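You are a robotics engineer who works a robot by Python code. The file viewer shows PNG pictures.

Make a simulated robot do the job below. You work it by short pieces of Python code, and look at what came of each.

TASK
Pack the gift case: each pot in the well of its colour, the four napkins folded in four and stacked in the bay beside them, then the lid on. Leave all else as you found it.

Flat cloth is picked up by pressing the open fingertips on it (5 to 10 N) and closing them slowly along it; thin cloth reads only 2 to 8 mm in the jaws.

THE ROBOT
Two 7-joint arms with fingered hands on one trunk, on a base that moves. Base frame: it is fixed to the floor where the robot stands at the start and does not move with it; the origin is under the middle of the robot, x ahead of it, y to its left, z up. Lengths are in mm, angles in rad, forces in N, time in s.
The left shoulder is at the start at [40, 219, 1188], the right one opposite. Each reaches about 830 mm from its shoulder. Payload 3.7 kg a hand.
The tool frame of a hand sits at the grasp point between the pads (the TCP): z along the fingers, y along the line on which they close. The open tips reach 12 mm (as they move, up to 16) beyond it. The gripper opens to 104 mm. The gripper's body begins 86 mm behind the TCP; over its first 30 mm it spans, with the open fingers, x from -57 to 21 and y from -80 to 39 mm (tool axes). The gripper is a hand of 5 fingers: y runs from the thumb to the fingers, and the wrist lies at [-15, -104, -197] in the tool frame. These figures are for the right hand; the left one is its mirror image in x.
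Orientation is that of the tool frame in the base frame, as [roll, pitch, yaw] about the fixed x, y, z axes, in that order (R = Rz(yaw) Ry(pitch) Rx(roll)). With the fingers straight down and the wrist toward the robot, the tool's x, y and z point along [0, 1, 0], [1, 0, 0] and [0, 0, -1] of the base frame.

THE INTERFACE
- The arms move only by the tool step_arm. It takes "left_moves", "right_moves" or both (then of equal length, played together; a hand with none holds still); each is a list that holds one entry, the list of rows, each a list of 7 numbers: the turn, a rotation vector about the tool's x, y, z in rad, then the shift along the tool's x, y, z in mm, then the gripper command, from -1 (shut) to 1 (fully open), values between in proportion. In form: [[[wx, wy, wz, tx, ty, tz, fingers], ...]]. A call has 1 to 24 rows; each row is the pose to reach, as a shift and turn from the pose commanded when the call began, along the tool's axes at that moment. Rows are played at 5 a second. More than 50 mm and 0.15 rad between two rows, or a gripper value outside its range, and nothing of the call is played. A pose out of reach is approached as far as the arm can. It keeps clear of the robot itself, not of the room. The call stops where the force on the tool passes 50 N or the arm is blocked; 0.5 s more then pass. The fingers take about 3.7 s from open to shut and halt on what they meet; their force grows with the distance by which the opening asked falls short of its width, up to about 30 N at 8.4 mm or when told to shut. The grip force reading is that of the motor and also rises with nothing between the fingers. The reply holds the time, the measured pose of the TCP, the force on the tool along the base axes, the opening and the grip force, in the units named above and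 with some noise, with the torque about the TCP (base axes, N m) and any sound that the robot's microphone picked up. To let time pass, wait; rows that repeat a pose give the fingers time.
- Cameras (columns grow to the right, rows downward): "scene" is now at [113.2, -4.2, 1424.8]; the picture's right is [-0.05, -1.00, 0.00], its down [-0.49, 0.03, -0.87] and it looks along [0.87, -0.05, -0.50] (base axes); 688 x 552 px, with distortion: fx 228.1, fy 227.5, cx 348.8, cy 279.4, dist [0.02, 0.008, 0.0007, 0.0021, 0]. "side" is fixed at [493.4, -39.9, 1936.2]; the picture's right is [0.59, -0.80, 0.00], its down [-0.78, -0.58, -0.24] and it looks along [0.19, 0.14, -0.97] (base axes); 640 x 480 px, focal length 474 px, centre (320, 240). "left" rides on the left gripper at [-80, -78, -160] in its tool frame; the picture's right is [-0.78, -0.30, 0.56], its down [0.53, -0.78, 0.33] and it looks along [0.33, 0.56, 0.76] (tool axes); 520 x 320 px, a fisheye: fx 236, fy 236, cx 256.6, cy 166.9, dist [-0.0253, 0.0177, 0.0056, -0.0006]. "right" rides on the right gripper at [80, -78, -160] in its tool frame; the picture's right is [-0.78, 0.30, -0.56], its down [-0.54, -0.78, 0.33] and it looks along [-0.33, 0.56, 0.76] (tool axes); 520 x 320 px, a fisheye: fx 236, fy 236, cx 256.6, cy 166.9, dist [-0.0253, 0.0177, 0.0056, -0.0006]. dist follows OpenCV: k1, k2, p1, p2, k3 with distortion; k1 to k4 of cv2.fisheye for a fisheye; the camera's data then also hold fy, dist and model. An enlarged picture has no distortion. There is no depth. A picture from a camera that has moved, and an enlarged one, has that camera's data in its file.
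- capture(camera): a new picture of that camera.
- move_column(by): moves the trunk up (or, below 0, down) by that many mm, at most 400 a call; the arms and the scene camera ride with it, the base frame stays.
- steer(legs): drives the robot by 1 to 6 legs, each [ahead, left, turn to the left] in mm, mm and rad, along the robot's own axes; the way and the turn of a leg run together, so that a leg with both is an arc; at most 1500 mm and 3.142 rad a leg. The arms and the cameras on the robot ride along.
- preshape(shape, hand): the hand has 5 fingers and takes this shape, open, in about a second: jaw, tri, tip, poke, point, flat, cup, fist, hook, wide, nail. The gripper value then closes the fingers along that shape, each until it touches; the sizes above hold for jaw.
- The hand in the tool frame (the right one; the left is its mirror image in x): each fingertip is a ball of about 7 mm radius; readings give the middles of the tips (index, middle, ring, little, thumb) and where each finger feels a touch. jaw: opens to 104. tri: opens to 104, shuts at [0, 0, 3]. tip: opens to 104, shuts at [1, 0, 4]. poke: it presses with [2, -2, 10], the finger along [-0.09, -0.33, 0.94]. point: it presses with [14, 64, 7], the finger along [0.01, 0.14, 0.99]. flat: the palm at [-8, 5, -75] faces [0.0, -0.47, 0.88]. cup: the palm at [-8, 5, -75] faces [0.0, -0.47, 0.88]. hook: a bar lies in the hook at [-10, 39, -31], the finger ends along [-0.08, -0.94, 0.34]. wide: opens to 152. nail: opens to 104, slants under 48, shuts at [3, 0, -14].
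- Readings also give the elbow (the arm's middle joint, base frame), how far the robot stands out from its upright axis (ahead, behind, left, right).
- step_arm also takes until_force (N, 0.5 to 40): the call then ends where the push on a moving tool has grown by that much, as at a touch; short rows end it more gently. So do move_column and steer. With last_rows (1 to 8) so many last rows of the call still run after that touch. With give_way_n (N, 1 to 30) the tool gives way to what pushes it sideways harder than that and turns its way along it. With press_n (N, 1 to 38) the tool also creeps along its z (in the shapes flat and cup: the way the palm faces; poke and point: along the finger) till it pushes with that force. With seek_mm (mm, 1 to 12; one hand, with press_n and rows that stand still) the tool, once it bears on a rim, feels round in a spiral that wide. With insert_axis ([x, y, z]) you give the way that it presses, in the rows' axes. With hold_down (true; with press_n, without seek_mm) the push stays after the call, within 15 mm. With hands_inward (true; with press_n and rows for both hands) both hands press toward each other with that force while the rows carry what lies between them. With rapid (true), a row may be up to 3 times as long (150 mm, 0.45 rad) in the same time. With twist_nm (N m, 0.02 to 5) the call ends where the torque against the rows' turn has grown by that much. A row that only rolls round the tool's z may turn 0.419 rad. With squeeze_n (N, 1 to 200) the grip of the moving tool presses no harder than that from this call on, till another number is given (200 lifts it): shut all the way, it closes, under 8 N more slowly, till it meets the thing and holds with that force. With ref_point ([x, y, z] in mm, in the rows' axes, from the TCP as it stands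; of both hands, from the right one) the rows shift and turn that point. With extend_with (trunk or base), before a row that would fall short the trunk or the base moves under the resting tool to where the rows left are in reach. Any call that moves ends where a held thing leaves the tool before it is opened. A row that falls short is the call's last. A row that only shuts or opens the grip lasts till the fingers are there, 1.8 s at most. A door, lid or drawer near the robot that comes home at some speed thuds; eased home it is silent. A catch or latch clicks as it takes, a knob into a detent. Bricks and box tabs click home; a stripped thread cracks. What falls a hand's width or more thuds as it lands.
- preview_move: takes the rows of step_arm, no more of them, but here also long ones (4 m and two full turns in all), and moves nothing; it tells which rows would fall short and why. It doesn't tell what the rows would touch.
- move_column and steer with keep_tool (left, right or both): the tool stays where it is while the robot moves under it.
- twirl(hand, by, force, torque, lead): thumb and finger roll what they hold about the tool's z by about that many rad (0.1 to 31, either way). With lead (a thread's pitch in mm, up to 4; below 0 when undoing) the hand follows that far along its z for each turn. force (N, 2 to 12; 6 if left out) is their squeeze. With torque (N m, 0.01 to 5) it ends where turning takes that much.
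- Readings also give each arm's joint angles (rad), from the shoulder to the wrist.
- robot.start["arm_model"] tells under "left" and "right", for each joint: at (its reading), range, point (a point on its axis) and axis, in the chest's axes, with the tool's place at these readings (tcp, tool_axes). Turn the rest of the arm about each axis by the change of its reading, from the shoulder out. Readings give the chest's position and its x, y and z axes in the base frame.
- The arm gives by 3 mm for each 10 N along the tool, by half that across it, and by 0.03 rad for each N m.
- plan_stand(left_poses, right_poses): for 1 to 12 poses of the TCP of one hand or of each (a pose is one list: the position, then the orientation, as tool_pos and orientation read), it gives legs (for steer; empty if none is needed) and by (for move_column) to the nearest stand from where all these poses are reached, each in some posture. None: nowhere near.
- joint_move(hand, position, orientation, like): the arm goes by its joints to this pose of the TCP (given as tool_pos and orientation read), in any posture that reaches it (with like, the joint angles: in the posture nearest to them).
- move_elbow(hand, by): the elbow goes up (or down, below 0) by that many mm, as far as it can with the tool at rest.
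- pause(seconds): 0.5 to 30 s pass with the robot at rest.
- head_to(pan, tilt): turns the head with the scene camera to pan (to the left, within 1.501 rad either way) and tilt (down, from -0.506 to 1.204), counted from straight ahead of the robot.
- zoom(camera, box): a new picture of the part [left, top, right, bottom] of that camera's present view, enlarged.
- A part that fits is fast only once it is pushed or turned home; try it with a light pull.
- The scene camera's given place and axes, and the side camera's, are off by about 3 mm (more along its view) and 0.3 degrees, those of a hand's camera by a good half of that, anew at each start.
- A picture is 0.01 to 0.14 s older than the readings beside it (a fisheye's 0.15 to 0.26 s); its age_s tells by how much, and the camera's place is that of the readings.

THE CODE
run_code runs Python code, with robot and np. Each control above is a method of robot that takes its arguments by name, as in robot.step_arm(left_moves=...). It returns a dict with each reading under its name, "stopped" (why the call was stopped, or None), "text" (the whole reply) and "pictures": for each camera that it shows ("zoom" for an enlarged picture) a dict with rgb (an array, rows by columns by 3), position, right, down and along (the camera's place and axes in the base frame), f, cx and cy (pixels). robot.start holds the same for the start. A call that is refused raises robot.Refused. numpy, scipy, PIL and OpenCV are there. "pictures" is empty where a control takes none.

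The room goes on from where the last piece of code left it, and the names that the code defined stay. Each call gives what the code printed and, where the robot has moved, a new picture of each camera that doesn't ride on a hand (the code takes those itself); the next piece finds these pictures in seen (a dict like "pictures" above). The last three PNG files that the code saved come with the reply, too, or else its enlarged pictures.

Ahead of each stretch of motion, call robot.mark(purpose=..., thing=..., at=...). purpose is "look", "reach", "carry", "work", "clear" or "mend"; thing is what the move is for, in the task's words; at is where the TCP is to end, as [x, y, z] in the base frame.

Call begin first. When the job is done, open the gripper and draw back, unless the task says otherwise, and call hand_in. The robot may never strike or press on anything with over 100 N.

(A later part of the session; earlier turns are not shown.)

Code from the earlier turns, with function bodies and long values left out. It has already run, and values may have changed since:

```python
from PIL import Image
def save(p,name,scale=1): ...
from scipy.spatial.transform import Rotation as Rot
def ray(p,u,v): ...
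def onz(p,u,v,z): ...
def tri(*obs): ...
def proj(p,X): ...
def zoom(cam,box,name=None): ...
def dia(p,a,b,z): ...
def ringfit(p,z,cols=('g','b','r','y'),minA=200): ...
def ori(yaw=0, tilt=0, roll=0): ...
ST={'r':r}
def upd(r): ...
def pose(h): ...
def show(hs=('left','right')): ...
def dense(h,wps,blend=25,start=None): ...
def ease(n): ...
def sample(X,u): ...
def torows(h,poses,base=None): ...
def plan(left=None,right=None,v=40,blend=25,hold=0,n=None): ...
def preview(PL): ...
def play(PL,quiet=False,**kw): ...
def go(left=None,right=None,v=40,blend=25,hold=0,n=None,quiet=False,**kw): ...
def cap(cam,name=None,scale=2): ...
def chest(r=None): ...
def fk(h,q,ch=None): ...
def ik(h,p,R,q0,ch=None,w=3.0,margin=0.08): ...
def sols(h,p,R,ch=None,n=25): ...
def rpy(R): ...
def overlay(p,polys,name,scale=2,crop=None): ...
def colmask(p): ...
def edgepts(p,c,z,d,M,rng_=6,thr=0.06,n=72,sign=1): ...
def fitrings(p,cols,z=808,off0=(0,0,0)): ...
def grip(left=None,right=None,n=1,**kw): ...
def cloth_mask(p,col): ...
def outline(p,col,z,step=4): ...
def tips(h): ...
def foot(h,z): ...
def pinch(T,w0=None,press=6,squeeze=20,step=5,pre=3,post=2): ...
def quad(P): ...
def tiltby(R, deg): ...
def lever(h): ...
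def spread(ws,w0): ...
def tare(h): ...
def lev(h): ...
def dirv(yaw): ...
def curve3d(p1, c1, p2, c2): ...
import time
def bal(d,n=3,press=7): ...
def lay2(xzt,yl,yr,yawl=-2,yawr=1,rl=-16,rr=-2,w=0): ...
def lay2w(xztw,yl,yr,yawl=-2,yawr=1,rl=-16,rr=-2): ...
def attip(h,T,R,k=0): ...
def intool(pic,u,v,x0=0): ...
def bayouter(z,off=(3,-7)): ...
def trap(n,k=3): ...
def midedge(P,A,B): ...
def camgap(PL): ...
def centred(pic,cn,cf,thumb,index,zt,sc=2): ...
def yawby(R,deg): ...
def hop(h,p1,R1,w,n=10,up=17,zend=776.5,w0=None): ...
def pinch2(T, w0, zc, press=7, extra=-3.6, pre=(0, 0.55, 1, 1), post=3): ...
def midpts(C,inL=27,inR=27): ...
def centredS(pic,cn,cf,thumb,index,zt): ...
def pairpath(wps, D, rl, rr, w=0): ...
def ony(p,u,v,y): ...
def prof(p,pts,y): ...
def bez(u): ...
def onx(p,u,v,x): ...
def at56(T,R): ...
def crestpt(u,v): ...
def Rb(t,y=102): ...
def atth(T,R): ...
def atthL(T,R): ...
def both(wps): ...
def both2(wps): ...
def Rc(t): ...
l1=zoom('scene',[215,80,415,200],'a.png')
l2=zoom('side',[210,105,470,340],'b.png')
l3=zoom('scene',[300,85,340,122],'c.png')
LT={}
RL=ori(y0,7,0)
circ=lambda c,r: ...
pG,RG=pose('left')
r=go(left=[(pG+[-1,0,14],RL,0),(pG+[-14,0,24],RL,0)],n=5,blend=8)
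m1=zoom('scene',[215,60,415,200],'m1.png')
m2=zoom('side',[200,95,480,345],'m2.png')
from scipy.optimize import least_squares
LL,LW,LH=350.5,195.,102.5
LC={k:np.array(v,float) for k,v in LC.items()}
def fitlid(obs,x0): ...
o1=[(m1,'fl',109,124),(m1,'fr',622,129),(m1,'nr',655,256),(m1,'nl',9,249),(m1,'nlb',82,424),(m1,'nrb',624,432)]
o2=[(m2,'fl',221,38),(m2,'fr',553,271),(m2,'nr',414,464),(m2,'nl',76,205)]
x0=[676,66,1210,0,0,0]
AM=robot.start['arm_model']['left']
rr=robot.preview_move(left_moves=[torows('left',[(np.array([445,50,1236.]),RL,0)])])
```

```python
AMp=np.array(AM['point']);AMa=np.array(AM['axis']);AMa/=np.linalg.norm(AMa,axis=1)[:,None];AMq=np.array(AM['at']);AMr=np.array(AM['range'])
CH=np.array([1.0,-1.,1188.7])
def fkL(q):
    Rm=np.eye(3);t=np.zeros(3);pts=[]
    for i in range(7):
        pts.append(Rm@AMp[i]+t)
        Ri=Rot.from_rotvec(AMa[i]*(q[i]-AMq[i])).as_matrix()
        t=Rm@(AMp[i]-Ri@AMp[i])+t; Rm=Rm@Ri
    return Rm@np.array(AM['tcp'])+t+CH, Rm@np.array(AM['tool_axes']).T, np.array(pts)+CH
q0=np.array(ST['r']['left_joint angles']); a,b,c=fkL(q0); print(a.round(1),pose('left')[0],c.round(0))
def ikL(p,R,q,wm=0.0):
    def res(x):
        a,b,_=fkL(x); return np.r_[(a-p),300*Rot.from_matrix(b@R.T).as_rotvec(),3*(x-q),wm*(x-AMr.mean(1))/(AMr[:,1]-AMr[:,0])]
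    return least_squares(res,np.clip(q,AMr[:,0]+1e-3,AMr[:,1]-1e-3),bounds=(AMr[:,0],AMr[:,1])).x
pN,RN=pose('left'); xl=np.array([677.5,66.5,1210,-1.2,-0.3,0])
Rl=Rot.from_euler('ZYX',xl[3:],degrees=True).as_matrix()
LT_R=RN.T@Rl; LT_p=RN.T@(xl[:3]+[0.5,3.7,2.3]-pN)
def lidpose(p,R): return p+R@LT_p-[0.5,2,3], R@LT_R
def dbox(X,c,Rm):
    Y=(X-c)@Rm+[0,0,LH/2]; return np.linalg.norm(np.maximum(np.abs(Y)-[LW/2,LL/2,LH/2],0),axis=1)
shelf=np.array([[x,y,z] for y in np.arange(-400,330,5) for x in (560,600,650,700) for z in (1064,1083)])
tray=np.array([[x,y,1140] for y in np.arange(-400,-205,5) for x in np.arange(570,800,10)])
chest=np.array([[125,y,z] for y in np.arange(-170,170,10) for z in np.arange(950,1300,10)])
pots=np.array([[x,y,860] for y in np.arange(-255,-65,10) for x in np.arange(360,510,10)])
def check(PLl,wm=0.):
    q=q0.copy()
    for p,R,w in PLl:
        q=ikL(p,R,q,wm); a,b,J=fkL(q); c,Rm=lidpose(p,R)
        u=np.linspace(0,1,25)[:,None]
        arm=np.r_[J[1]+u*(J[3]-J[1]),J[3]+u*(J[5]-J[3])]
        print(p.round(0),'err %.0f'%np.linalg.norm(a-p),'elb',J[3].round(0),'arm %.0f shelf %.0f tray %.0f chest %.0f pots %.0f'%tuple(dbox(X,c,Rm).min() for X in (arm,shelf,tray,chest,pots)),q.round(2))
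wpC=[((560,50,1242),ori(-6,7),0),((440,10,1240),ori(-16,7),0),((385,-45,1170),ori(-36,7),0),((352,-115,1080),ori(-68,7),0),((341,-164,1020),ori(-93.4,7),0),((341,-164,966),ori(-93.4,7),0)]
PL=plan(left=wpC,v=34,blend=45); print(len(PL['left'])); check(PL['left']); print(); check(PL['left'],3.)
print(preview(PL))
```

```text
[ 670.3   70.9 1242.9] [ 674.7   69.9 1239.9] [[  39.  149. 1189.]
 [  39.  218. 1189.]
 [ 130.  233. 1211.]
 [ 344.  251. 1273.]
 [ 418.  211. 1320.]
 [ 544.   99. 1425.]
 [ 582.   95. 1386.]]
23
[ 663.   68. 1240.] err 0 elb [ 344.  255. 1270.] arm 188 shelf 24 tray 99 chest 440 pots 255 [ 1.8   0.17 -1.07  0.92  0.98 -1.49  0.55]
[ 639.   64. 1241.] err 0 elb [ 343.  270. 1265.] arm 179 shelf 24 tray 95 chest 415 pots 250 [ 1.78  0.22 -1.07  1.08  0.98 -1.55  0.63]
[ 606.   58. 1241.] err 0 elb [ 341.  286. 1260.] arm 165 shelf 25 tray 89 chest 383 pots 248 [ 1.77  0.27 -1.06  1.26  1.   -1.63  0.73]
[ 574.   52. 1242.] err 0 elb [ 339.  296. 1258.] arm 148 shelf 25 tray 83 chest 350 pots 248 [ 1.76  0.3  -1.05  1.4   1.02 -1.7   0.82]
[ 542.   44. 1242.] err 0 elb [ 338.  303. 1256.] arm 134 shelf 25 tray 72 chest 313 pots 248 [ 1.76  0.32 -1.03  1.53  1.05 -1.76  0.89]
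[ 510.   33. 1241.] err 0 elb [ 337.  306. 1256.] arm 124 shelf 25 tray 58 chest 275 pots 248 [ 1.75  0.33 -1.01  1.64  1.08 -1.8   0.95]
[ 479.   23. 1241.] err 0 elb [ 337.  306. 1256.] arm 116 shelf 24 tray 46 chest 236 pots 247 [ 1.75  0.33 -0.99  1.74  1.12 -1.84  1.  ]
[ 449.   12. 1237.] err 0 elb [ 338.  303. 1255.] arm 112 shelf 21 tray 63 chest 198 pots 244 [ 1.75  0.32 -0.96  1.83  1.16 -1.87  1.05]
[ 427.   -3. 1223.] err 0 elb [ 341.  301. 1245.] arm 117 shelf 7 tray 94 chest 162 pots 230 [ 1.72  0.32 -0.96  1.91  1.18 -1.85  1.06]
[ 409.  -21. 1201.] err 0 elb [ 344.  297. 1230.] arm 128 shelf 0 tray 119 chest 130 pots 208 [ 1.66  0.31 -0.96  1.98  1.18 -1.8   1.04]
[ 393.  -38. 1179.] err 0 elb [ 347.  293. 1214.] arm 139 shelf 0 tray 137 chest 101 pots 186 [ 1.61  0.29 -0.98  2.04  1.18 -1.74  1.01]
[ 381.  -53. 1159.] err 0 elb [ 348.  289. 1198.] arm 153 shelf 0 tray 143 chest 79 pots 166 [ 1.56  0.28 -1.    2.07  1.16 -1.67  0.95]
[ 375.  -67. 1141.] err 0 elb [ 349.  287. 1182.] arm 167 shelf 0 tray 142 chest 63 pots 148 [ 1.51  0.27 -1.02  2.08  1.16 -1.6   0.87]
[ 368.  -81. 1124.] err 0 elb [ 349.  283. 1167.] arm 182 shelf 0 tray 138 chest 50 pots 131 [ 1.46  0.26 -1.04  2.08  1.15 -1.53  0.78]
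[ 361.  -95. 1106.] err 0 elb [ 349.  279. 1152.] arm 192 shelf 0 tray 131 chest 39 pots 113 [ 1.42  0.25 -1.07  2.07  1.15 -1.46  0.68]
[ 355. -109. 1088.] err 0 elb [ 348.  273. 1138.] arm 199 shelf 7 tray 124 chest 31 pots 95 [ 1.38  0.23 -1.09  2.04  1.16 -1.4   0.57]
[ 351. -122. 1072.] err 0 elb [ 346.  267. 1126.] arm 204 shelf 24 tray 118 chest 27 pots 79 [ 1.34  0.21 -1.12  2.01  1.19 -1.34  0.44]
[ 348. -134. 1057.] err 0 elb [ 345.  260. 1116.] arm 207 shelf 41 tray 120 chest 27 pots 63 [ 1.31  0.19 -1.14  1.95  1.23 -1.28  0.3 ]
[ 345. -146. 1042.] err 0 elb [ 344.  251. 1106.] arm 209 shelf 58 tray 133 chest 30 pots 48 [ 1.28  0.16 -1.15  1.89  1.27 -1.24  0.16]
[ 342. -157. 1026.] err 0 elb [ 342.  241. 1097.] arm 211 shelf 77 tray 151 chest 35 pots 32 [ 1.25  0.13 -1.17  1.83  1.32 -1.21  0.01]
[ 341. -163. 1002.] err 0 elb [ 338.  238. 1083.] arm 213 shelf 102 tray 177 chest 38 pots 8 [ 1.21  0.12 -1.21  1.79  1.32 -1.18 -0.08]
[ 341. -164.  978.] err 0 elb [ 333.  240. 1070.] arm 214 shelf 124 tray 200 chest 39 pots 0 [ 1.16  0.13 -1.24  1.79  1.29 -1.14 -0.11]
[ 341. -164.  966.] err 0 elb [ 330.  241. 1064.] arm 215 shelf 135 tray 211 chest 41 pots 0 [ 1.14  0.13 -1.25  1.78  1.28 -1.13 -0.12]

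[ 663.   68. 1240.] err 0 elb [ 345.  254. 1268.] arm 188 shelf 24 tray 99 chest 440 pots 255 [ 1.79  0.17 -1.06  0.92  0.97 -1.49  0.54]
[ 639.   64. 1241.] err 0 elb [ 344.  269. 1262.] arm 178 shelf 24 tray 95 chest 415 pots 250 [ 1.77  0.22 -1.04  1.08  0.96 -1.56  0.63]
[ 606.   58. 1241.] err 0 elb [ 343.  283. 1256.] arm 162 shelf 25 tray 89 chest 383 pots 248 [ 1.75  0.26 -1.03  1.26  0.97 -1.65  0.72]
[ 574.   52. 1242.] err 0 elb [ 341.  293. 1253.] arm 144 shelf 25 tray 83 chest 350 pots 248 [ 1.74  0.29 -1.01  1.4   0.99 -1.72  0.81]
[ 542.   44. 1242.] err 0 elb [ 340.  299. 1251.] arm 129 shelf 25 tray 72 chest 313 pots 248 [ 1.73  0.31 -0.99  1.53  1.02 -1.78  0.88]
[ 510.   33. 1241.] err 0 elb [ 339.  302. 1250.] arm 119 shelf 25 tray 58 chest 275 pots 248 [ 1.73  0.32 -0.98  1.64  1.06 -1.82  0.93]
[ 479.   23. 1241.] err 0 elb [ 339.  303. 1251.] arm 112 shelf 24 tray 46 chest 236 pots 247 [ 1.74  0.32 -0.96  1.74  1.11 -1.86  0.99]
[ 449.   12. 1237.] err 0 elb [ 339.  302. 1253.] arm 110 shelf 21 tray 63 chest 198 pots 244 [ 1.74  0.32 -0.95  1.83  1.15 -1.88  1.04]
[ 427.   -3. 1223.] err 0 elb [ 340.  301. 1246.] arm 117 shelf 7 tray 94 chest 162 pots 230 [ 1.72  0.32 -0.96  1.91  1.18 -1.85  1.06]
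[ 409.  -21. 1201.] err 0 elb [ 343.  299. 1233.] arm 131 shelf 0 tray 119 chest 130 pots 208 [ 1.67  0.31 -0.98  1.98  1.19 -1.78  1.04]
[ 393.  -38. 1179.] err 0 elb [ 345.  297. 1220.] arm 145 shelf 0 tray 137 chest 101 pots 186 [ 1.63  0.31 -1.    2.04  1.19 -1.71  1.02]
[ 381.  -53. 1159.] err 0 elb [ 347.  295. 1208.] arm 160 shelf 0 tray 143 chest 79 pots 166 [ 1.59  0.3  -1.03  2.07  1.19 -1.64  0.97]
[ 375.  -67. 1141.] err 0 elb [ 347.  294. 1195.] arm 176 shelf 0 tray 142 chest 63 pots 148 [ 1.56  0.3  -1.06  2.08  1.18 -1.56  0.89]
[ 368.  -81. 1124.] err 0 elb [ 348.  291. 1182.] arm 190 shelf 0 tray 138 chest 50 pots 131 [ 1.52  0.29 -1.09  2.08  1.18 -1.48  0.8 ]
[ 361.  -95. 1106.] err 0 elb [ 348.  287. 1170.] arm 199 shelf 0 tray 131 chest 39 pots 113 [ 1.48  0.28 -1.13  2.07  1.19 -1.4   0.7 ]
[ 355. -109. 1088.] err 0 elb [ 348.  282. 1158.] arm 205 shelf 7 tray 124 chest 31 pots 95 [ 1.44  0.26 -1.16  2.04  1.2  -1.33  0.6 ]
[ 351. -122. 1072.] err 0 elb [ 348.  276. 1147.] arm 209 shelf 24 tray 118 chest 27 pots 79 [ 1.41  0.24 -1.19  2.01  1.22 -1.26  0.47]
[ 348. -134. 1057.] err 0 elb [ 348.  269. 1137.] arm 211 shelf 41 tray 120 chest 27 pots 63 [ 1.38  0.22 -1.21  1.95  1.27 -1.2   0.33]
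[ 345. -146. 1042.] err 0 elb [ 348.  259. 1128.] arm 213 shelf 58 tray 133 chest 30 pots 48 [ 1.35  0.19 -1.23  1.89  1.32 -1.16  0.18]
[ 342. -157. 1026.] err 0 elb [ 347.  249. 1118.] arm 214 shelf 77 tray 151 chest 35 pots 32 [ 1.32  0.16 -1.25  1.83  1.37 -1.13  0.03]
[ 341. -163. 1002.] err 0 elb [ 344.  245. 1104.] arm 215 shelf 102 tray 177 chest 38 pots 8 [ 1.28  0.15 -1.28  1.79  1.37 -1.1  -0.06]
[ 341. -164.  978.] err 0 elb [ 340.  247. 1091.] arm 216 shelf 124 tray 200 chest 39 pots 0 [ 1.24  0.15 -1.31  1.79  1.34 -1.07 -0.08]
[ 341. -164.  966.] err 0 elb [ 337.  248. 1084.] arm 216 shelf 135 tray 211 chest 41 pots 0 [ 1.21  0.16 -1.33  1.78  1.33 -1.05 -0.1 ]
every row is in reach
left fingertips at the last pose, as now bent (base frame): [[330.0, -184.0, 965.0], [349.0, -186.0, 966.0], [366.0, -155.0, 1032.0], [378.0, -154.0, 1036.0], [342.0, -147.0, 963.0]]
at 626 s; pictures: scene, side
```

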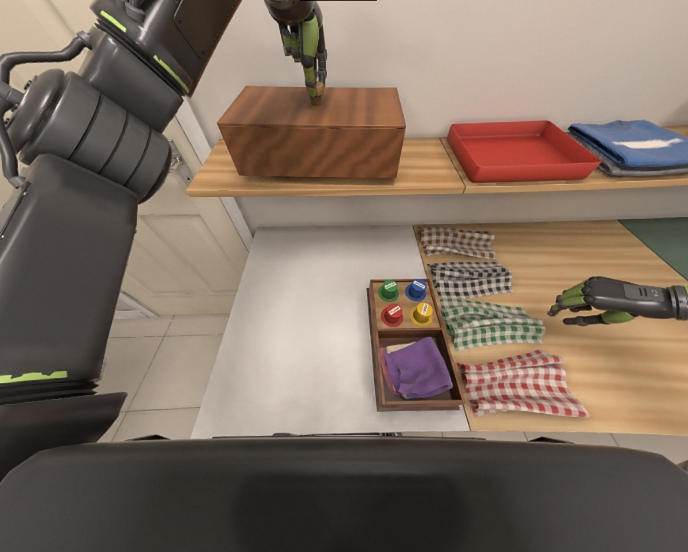

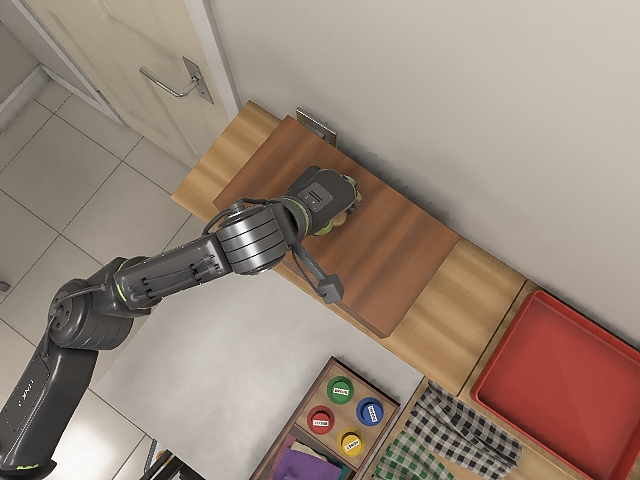

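```python
wpC=[((560,52,1243),ori(-6,7),0),((412,12,1243),ori(-6,7),0),((395,-25,1170),ori(-9,7),0),((380,-70,1085),ori(-20,7),0),((358,-130,1035),ori(-55,7),0),((341,-164,1018),ori(-93.4,7),0),((341,-164,968),ori(-93.4,7),0)]
PL=plan(left=wpC,v=36,blend=40); print(len(PL['left'])); check(PL['left'],3.)
print(preview(PL))
```

```text
27
[ 663.   68. 1240.] err 0 elb [ 345.  255. 1268.] arm 187 shelf 24 tray 99 chest 439 pots 255 [ 1.79  0.17 -1.06  0.93  0.97 -1.5   0.55]
[ 637.   64. 1241.] err 0 elb [ 344.  270. 1261.] arm 177 shelf 24 tray 95 chest 413 pots 250 [ 1.77  0.22 -1.04  1.09  0.96 -1.57  0.63]
[ 602.   59. 1242.] err 0 elb [ 342.  285. 1256.] arm 160 shelf 25 tray 89 chest 379 pots 249 [ 1.75  0.27 -1.03  1.28  0.97 -1.66  0.73]
[ 567.   53. 1243.] err 0 elb [ 340.  295. 1253.] arm 140 shelf 26 tray 84 chest 344 pots 249 [ 1.74  0.3  -1.01  1.43  0.99 -1.74  0.83]
[ 533.   45. 1243.] err 0 elb [ 339.  300. 1253.] arm 122 shelf 27 tray 76 chest 310 pots 250 [ 1.74  0.31 -1.    1.56  1.02 -1.82  0.92]
[ 499.   36. 1243.] err 0 elb [ 339.  300. 1255.] arm 108 shelf 27 tray 67 chest 276 pots 250 [ 1.75  0.31 -0.99  1.68  1.05 -1.89  1.02]
[ 465.   26. 1243.] err 0 elb [ 339.  297. 1260.] arm 100 shelf 27 tray 58 chest 242 pots 250 [ 1.76  0.3  -0.98  1.78  1.09 -1.95  1.12]
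[ 432.   17. 1242.] err 0 elb [ 338.  291. 1268.] arm 102 shelf 35 tray 63 chest 209 pots 249 [ 1.79  0.29 -0.98  1.86  1.15 -2.01  1.24]
[ 410.    5. 1229.] err 0 elb [ 338.  287. 1271.] arm 116 shelf 45 tray 74 chest 185 pots 235 [ 1.8   0.27 -1.01  1.94  1.19 -2.01  1.34]
[ 402.  -10. 1199.] err 0 elb [ 343.  280. 1259.] arm 131 shelf 49 tray 79 chest 173 pots 206 [ 1.76  0.25 -1.06  2.    1.16 -1.98  1.4 ]
[ 395.  -26. 1169.] err 0 elb [ 347.  273. 1245.] arm 144 shelf 50 tray 89 chest 162 pots 176 [ 1.72  0.23 -1.12  2.05  1.12 -1.94  1.44]
[ 389.  -42. 1138.] err 0 elb [ 350.  268. 1228.] arm 156 shelf 46 tray 107 chest 149 pots 145 [ 1.67  0.22 -1.18  2.09  1.06 -1.88  1.45]
[ 384.  -58. 1108.] err 0 elb [ 353.  263. 1211.] arm 166 shelf 41 tray 130 chest 135 pots 114 [ 1.62  0.2  -1.24  2.12  1.   -1.81  1.44]
[ 379.  -73. 1084.] err 0 elb [ 354.  260. 1196.] arm 175 shelf 35 tray 149 chest 120 pots 91 [ 1.57  0.19 -1.29  2.13  0.94 -1.74  1.4 ]
[ 375.  -85. 1073.] err 0 elb [ 354.  262. 1186.] arm 181 shelf 32 tray 161 chest 100 pots 80 [ 1.54  0.2  -1.31  2.13  0.92 -1.65  1.32]
[ 370.  -96. 1063.] err 0 elb [ 353.  264. 1177.] arm 189 shelf 35 tray 167 chest 81 pots 70 [ 1.51  0.21 -1.32  2.12  0.92 -1.56  1.22]
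[ 366. -108. 1054.] err 0 elb [ 352.  265. 1168.] arm 199 shelf 42 tray 169 chest 64 pots 60 [ 1.49  0.21 -1.33  2.11  0.92 -1.47  1.11]
[ 362. -119. 1044.] err 0 elb [ 352.  265. 1159.] arm 208 shelf 51 tray 168 chest 49 pots 51 [ 1.46  0.21 -1.34  2.09  0.93 -1.38  1.  ]
[ 358. -129. 1036.] err 0 elb [ 351.  265. 1152.] arm 212 shelf 59 tray 165 chest 38 pots 43 [ 1.43  0.21 -1.35  2.06  0.96 -1.29  0.87]
[ 355. -136. 1032.] err 0 elb [ 350.  266. 1147.] arm 214 shelf 63 tray 158 chest 31 pots 39 [ 1.42  0.21 -1.34  2.02  1.02 -1.22  0.74]
[ 352. -142. 1029.] err 0 elb [ 350.  266. 1143.] arm 215 shelf 66 tray 152 chest 28 pots 35 [ 1.41  0.21 -1.34  1.99  1.1  -1.16  0.58]
[ 349. -148. 1026.] err 0 elb [ 349.  264. 1139.] arm 215 shelf 70 tray 148 chest 27 pots 32 [ 1.39  0.21 -1.33  1.94  1.18 -1.11  0.42]
[ 346. -154. 1023.] err 0 elb [ 349.  259. 1134.] arm 216 shelf 75 tray 151 chest 29 pots 29 [ 1.38  0.19 -1.32  1.89  1.28 -1.08  0.25]
[ 343. -160. 1020.] err 0 elb [ 349.  252. 1129.] arm 216 shelf 82 tray 157 chest 34 pots 26 [ 1.36  0.17 -1.31  1.83  1.37 -1.07  0.08]
[ 341. -164. 1004.] err 0 elb [ 347.  248. 1118.] arm 216 shelf 99 tray 174 chest 38 pots 11 [ 1.33  0.16 -1.32  1.8   1.41 -1.05 -0.04]
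[ 341. -164.  980.] err 0 elb [ 343.  249. 1104.] arm 216 shelf 122 tray 197 chest 38 pots 0 [ 1.28  0.16 -1.35  1.79  1.37 -1.03 -0.07]
[ 341. -164.  968.] err 0 elb [ 341.  250. 1096.] arm 217 shelf 133 tray 209 chest 40 pots 0 [ 1.26  0.16 -1.37  1.78  1.35 -1.01 -0.08]
every row is in reach
left fingertips at the last pose, as now bent (base frame): [[330.0, -184.0, 967.0], [349.0, -186.0, 968.0], [366.0, -155.0, 1034.0], [379.0, -154.0, 1038.0], [342.0, -147.0, 965.0]]
at 626 s; pictures: scene, side
```

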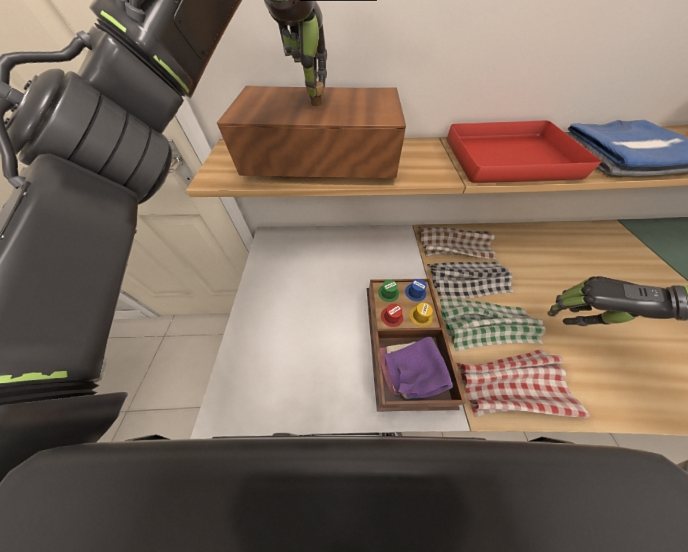

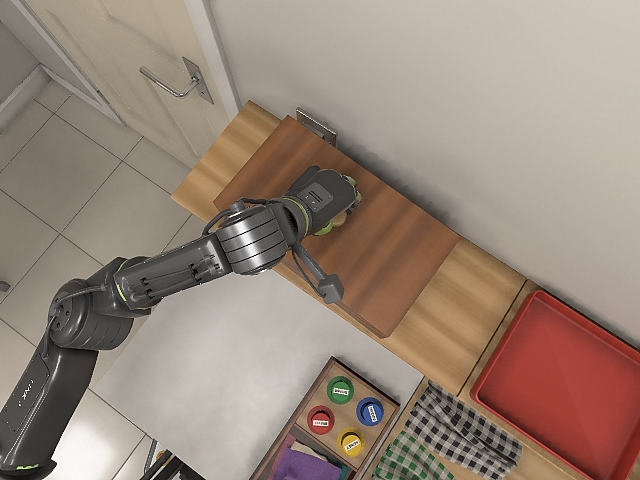

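```python
ref={}
ref['s']=zoom('scene',[355,265,480,420]); ref['d']=zoom('side',[245,345,430,480]); ref['r']=cap('right','ref_r.png')
for k,b in dict(sFL=[355,270,405,310],sFR=[410,265,460,305],sNL=[360,380,410,420],sNR=[430,380,480,420]).items(): ref[k]=zoom('scene',b)
for k,b in dict(dFL=[305,340,365,385],dFR=[370,380,430,425],dL=[240,420,320,480]).items(): ref[k]=zoom('side',b)
wpC=[((560,52,1243),ori(-6,7),0),((412,12,1243),ori(-6,7),0),((395,-25,1170),ori(-9,7),0),((380,-70,1085),ori(-20,7),0),((358,-130,1035),ori(-55,7),0),((341,-164,1003),ori(-93.4,7),0)]
PL=plan(left=wpC,n=24,blend=40)
rows=np.array(torows('left',PL['left'])); print(np.linalg.norm(np.diff(rows[:,3:6],axis=0),axis=1).max(),np.linalg.norm(np.diff(rows[:,:3],axis=0),axis=1).max())
pv=preview(PL); print(pv[:40])
if pv.startswith('every row'):
    robot.mark(purpose='carry',thing='lid',at=[341,-164,1003])
    r=play(PL); print(r['left_wrist_torque'],r['left_fingertips'])
    time.sleep(.3); hr=cap('right','hr.png'); hl=cap('left','hl.png')
```

```text
37.59861462986745 0.12532875553507836
every row is in reach
left fingertips at
t 630.8 stopped None {}
  left [ 340.7 -165.  1003.8] yaw -93.3 z-axis [-0.01, -0.13, -0.991] F [-0.6, 0.0, -4.0] w 22.0 gf 29.5 elb [354.9, 260.1, 1176.1] {'left_touch': [[-8.0, 14.6, 3.2], [5.5, 16.9, 2.2], None, None, [-0.8, -16.0, 4.0]]}
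  >> ["left joints allow a turn about the tool's z of: [1.92, -2.443]"]
[0.02, -0.06, 0.07] [[-10.1, 17.9, 4.1], [7.8, 19.3, 2.9], [25.6, -4.1, -65.8], [36.4, -5.2, -70.2], [0.1, -19.9, 3.1]]
at 631 s; pictures: scene, side, ref_r.png, hr.png, hl.png
```

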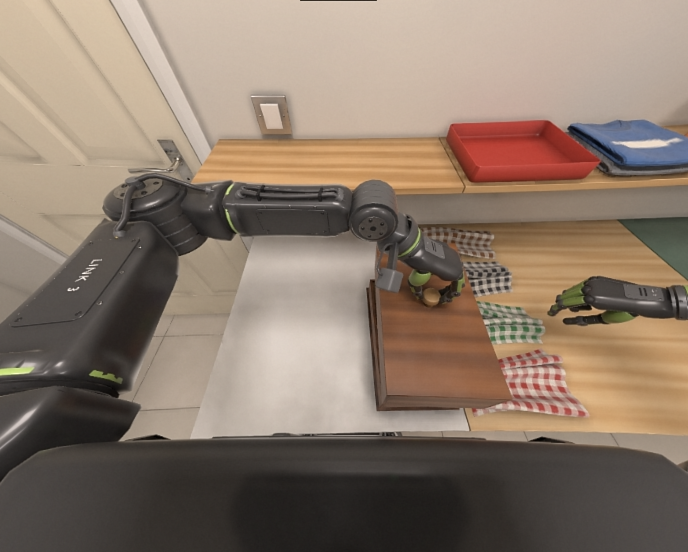

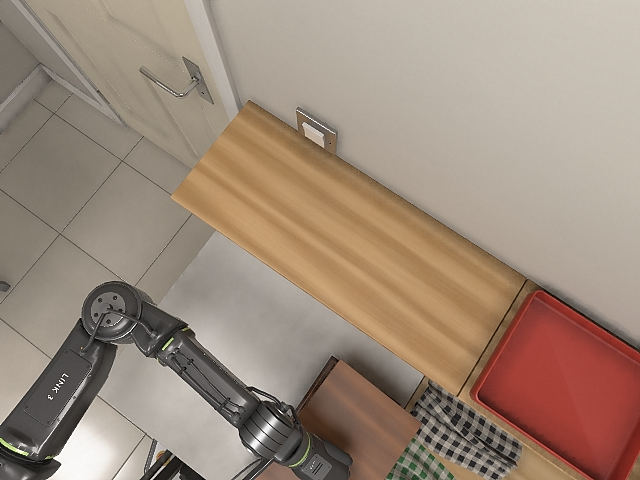

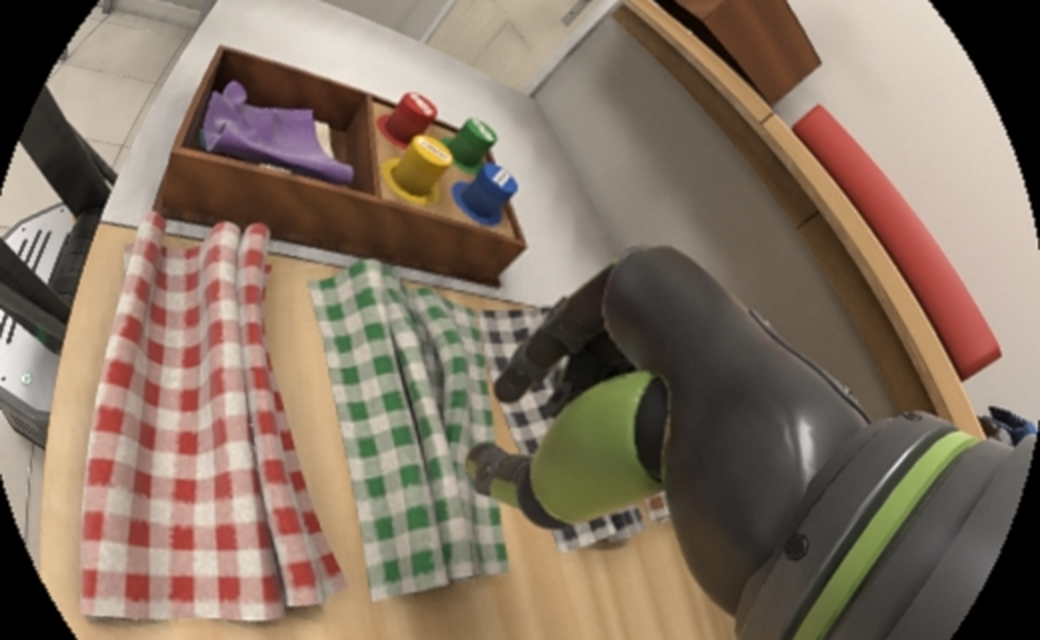

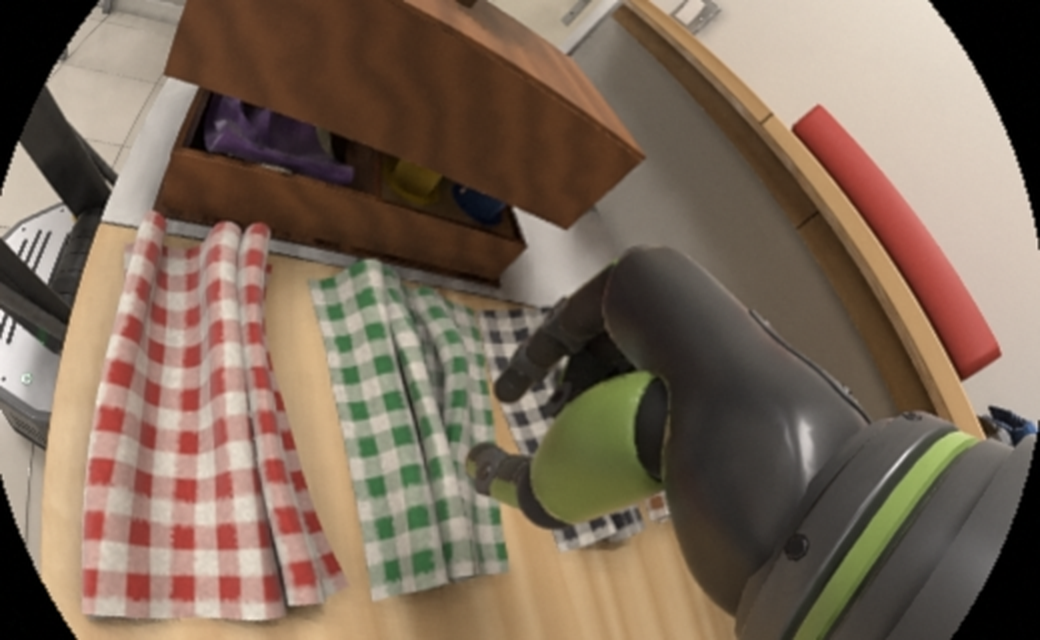

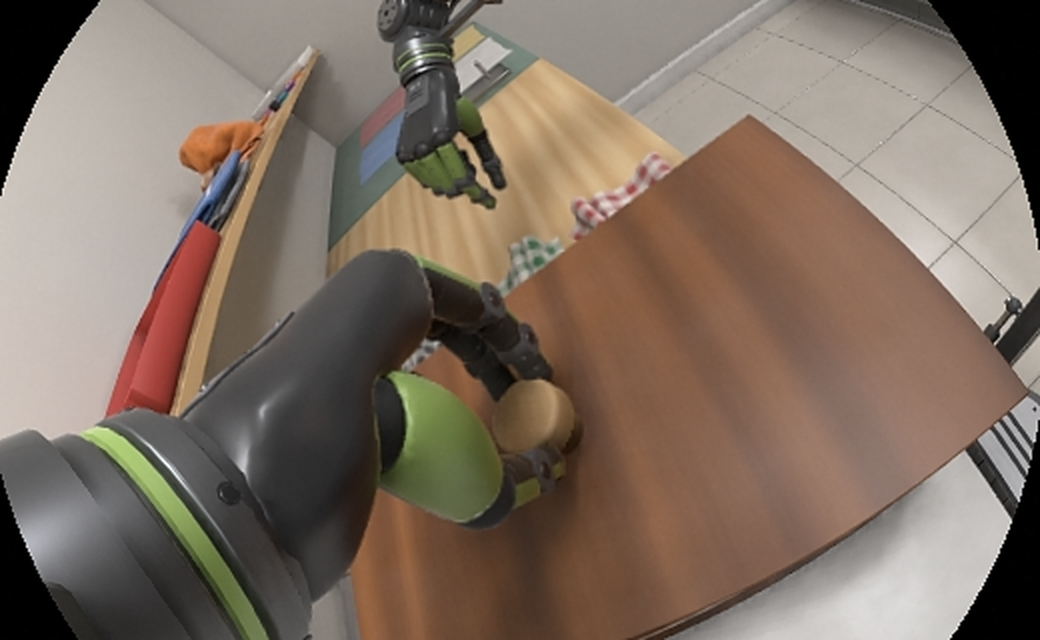

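```python
n1=zoom('scene',[350,230,530,420],'n1.png'); n2=zoom('side',[240,345,430,480],'n2.png'); n3=zoom('right',[60,0,340,170],'n3.png')
```

```text
at 631 s; pictures: n1.png, n2.png, n3.png
```

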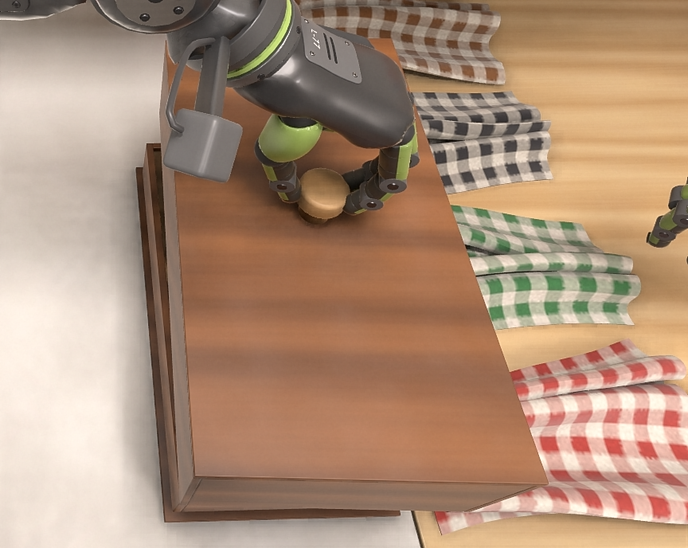

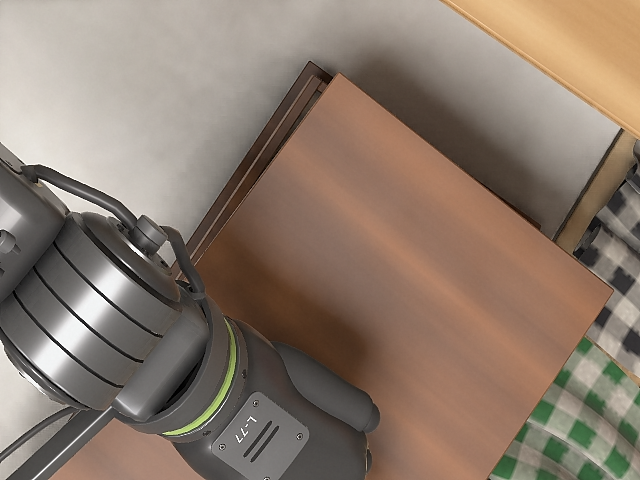

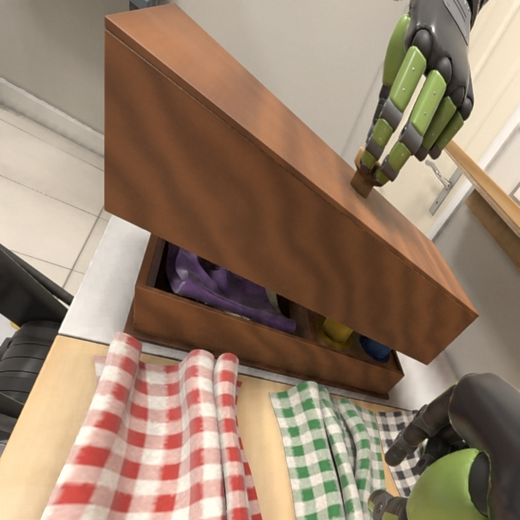

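```python
o1=[(n1,'nr',195,477),(n1,'fr',549,485),(n1,'fl',392,38),(n1,'nrb',176,511),(n1,'frb',470,512)]
o2=[(n2,'nl',338,73),(n2,'fl',613,289)]
o3=[(n3,'fr',105,16),(n3,'nr',175,3),(n3,'frb',104,210),(n3,'fl',479,315),(n3,'flb',427,364)]
x0=[340,-164,972,-88,0,0]
for o in (o1,o3,o1+o2,o1+o2+o3):
    x,e=fitlid(o,x0); print(x.round(2),e)
print(onz(n3,135,284,817),onz(n3,403,374,817))
print(ST['r']['chest position'],n1['position'],ref['s']['position'])
def sheet(ps,name,cols=2):
    ims=[p['rgb'].astype(np.uint8) for p in ps]; H=max(i.shape[0] for i in ims); W=max(i.shape[1] for i in ims)
    rows_=-(-len(ims)//cols); S=np.zeros((H*rows_,W*cols,3),np.uint8)
    for k,i in enumerate(ims): S[(k//cols)*H:(k//cols)*H+i.shape[0],(k%cols)*W:(k%cols)*W+i.shape[1]]=i
    Image.fromarray(S).save(name); return W,H
print(sheet([ref[k] for k in ('sFL','sFR','sNL','sNR')],'a.png')); print(sheet([ref[k] for k in ('dFL','dFR','dL','d')],'b.png'))
```

```text
[ 331.14 -164.92  977.05  -91.29   -1.32   -1.44] [-0.9  0.6  1.5  0.6 -2.3 -0.2  2.2 -3.7 -1.1  2.3]
[ 331.05 -166.64  976.81  -91.49   -1.36   -1.46] [-0.3 -0.3 -0.1 -0.   0.9  0.2 -0.2 -0.3 -0.6  0.9]
[ 333.07 -167.49  972.75  -91.6    -1.79   -1.46] [ 0.4 -2.7 -0.3 -1.3 -0.2  1.6  4.7 -6.6 -0.6  0.6 -2.9  1.8 -5.4  3.7]
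[ 332.03 -166.62  976.81  -91.65   -1.28   -1.59] [-0.  -2.5  2.5 -0.1  0.6  0.3  2.8 -5.8 -0.3  2.2 -4.6  2.4 -6.5  5.4  1.9  0.4  1.9  0.7  2.1 -0.1 -0.1  0.4 -0.6  1.4]
[ 166.33 -251.54  817.  ] [ 508.   -241.53  817.  ]
[2.1, -3.4, 1188.2] [  95.2   -3.7 1389.6] [  96.4   -2.7 1389.9]
(688, 548)
(640, 480)
at 631 s; pictures: a.png, b.png
```

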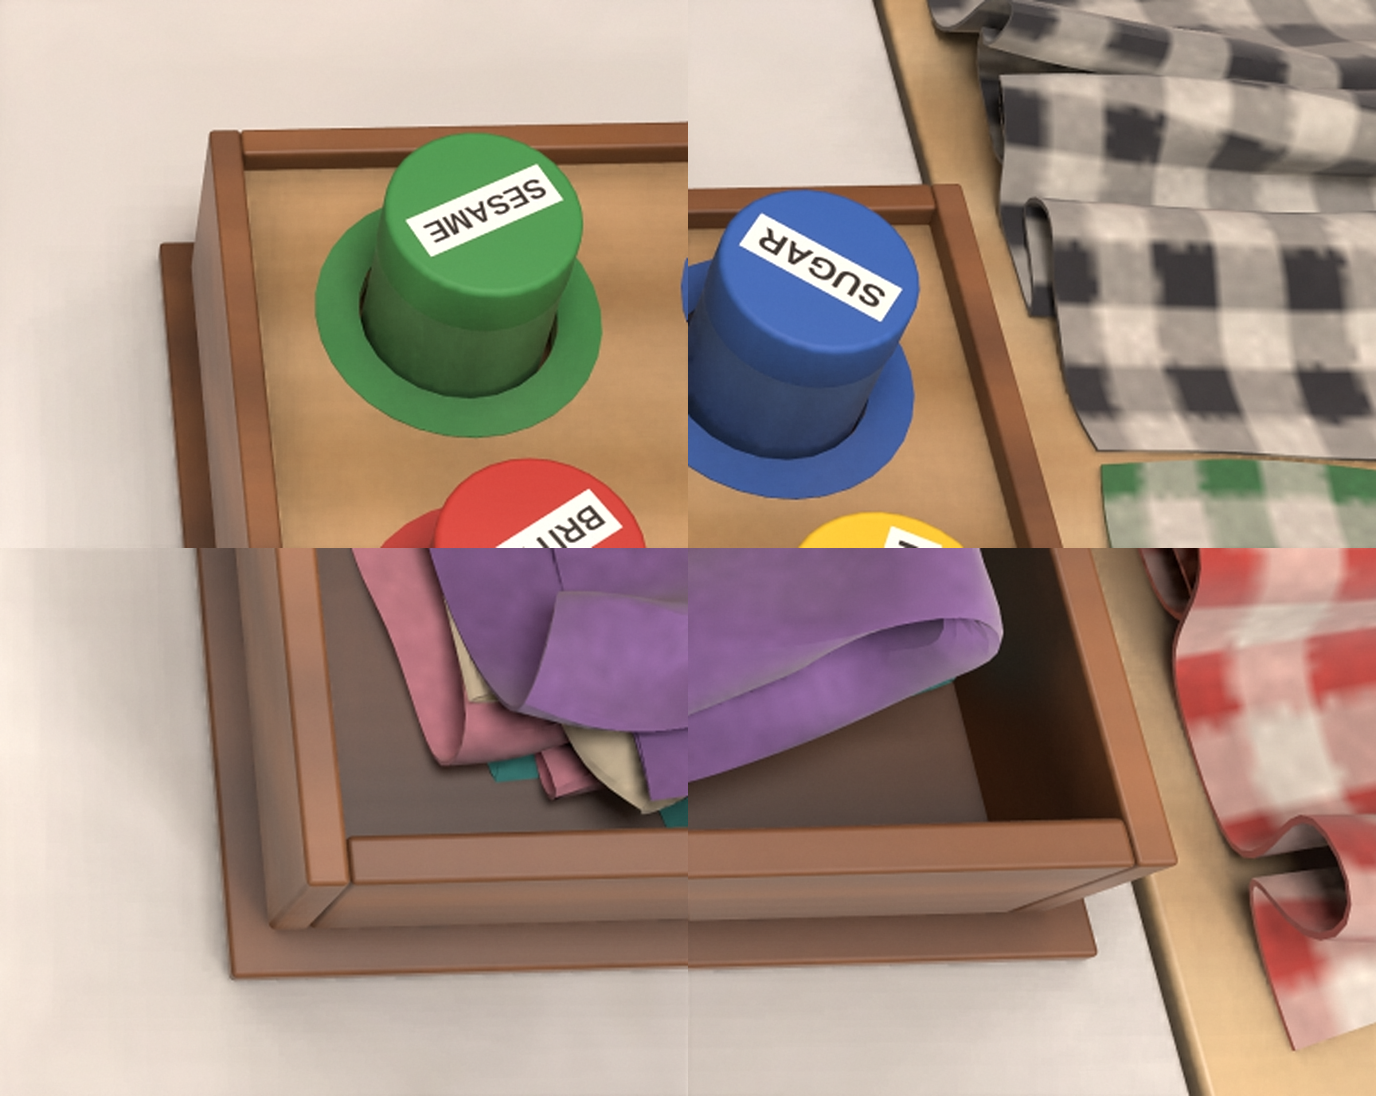

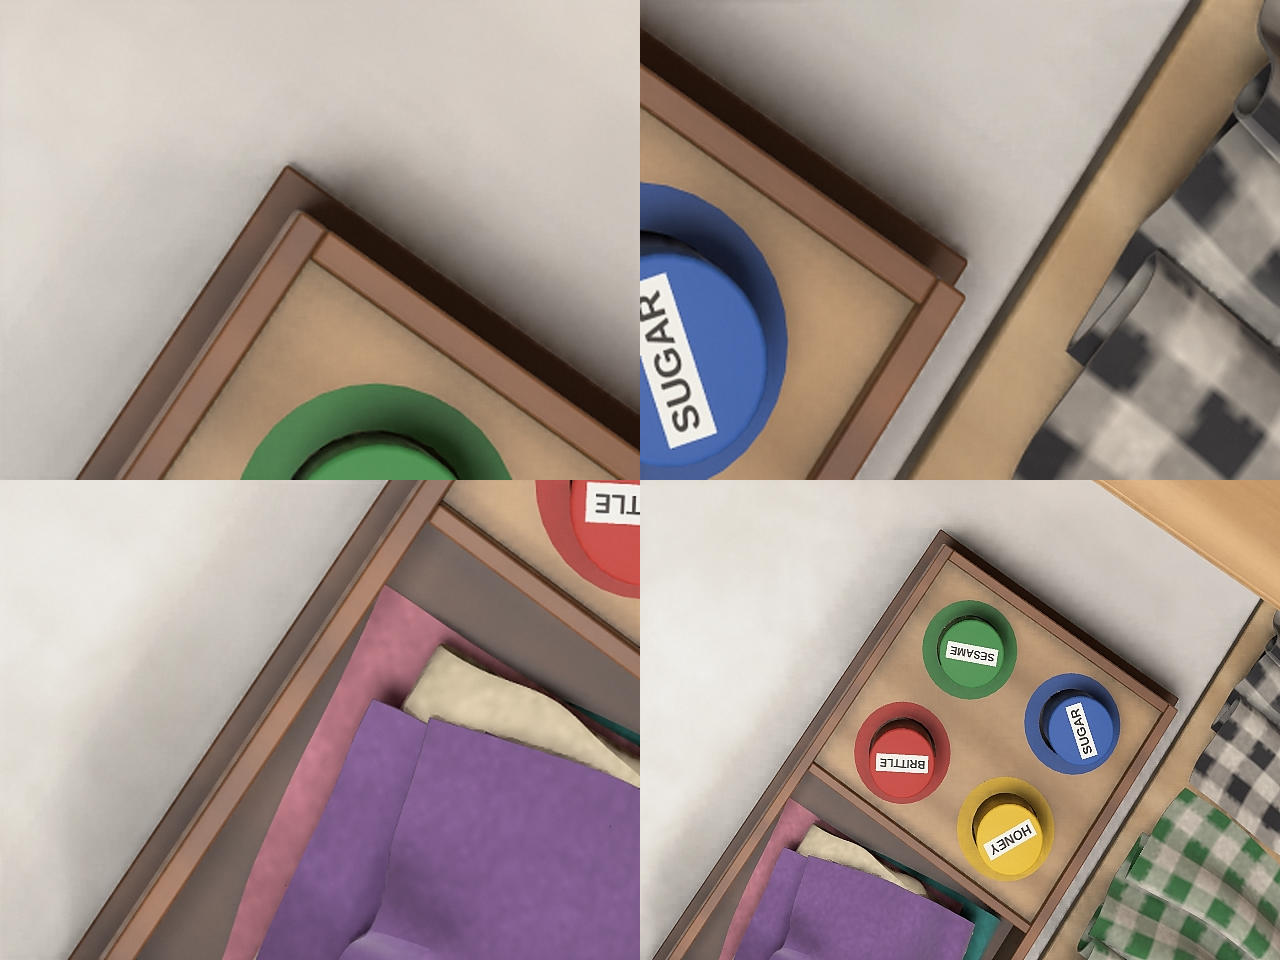

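```python
def zat(cam,X,half,base):
    u,v=proj(base,X)[0]; H,W=base['rgb'].shape[:2]
    b=[u-half,v-half*H/W,u+half,v+half*H/W]
    dx=max(0,-b[0])-max(0,b[2]-W); dy=max(0,-b[1])-max(0,b[3]-H)
    return zoom(cam,[round(b[0]+dx),round(b[1]+dy),round(b[2]+dx),round(b[3]+dy)])
def LP(x,k): return x[:3]+Rot.from_euler('ZYX',x[3:6],degrees=True).as_matrix()@LC[k]
xN=np.array([331.5,-166.6,976.8,-91.6,-1.3,-1.5])
bs=cap('scene');bd=cap('side');br=cap('right')
N={}
N['s1']=zat('scene',(LP(xN,'nr')+LP(xN,'nrb'))/2,25,bs); N['s2']=zat('scene',(LP(xN,'fr')+LP(xN,'frb'))/2,25,bs)
N['s3']=zat('scene',(LP(xN,'nl')+LP(xN,'nlb'))/2,28,bs); N['s4']=zat('scene',LP(xN,'fl'),25,bs)
N['d1']=zat('side',LP(xN,'nl'),30,bd); N['d2']=zat('side',(LP(xN,'fl')+LP(xN,'flb'))/2,30,bd)
N['r1']=zoom('right',[60,20,130,120]); N['r2']=zoom('right',[235,65,335,150])
print(sheet([N[k] for k in ('s1','s2','s3','s4')],'a.png')); print(sheet([N[k] for k in ('d1','d2')],'b.png'));print(sheet([N[k] for k in ('r1','r2')],'c.png'))
```

```text
(688, 548)
(640, 480)
(520, 520)
at 631 s; pictures: a.png, b.png, c.png
```

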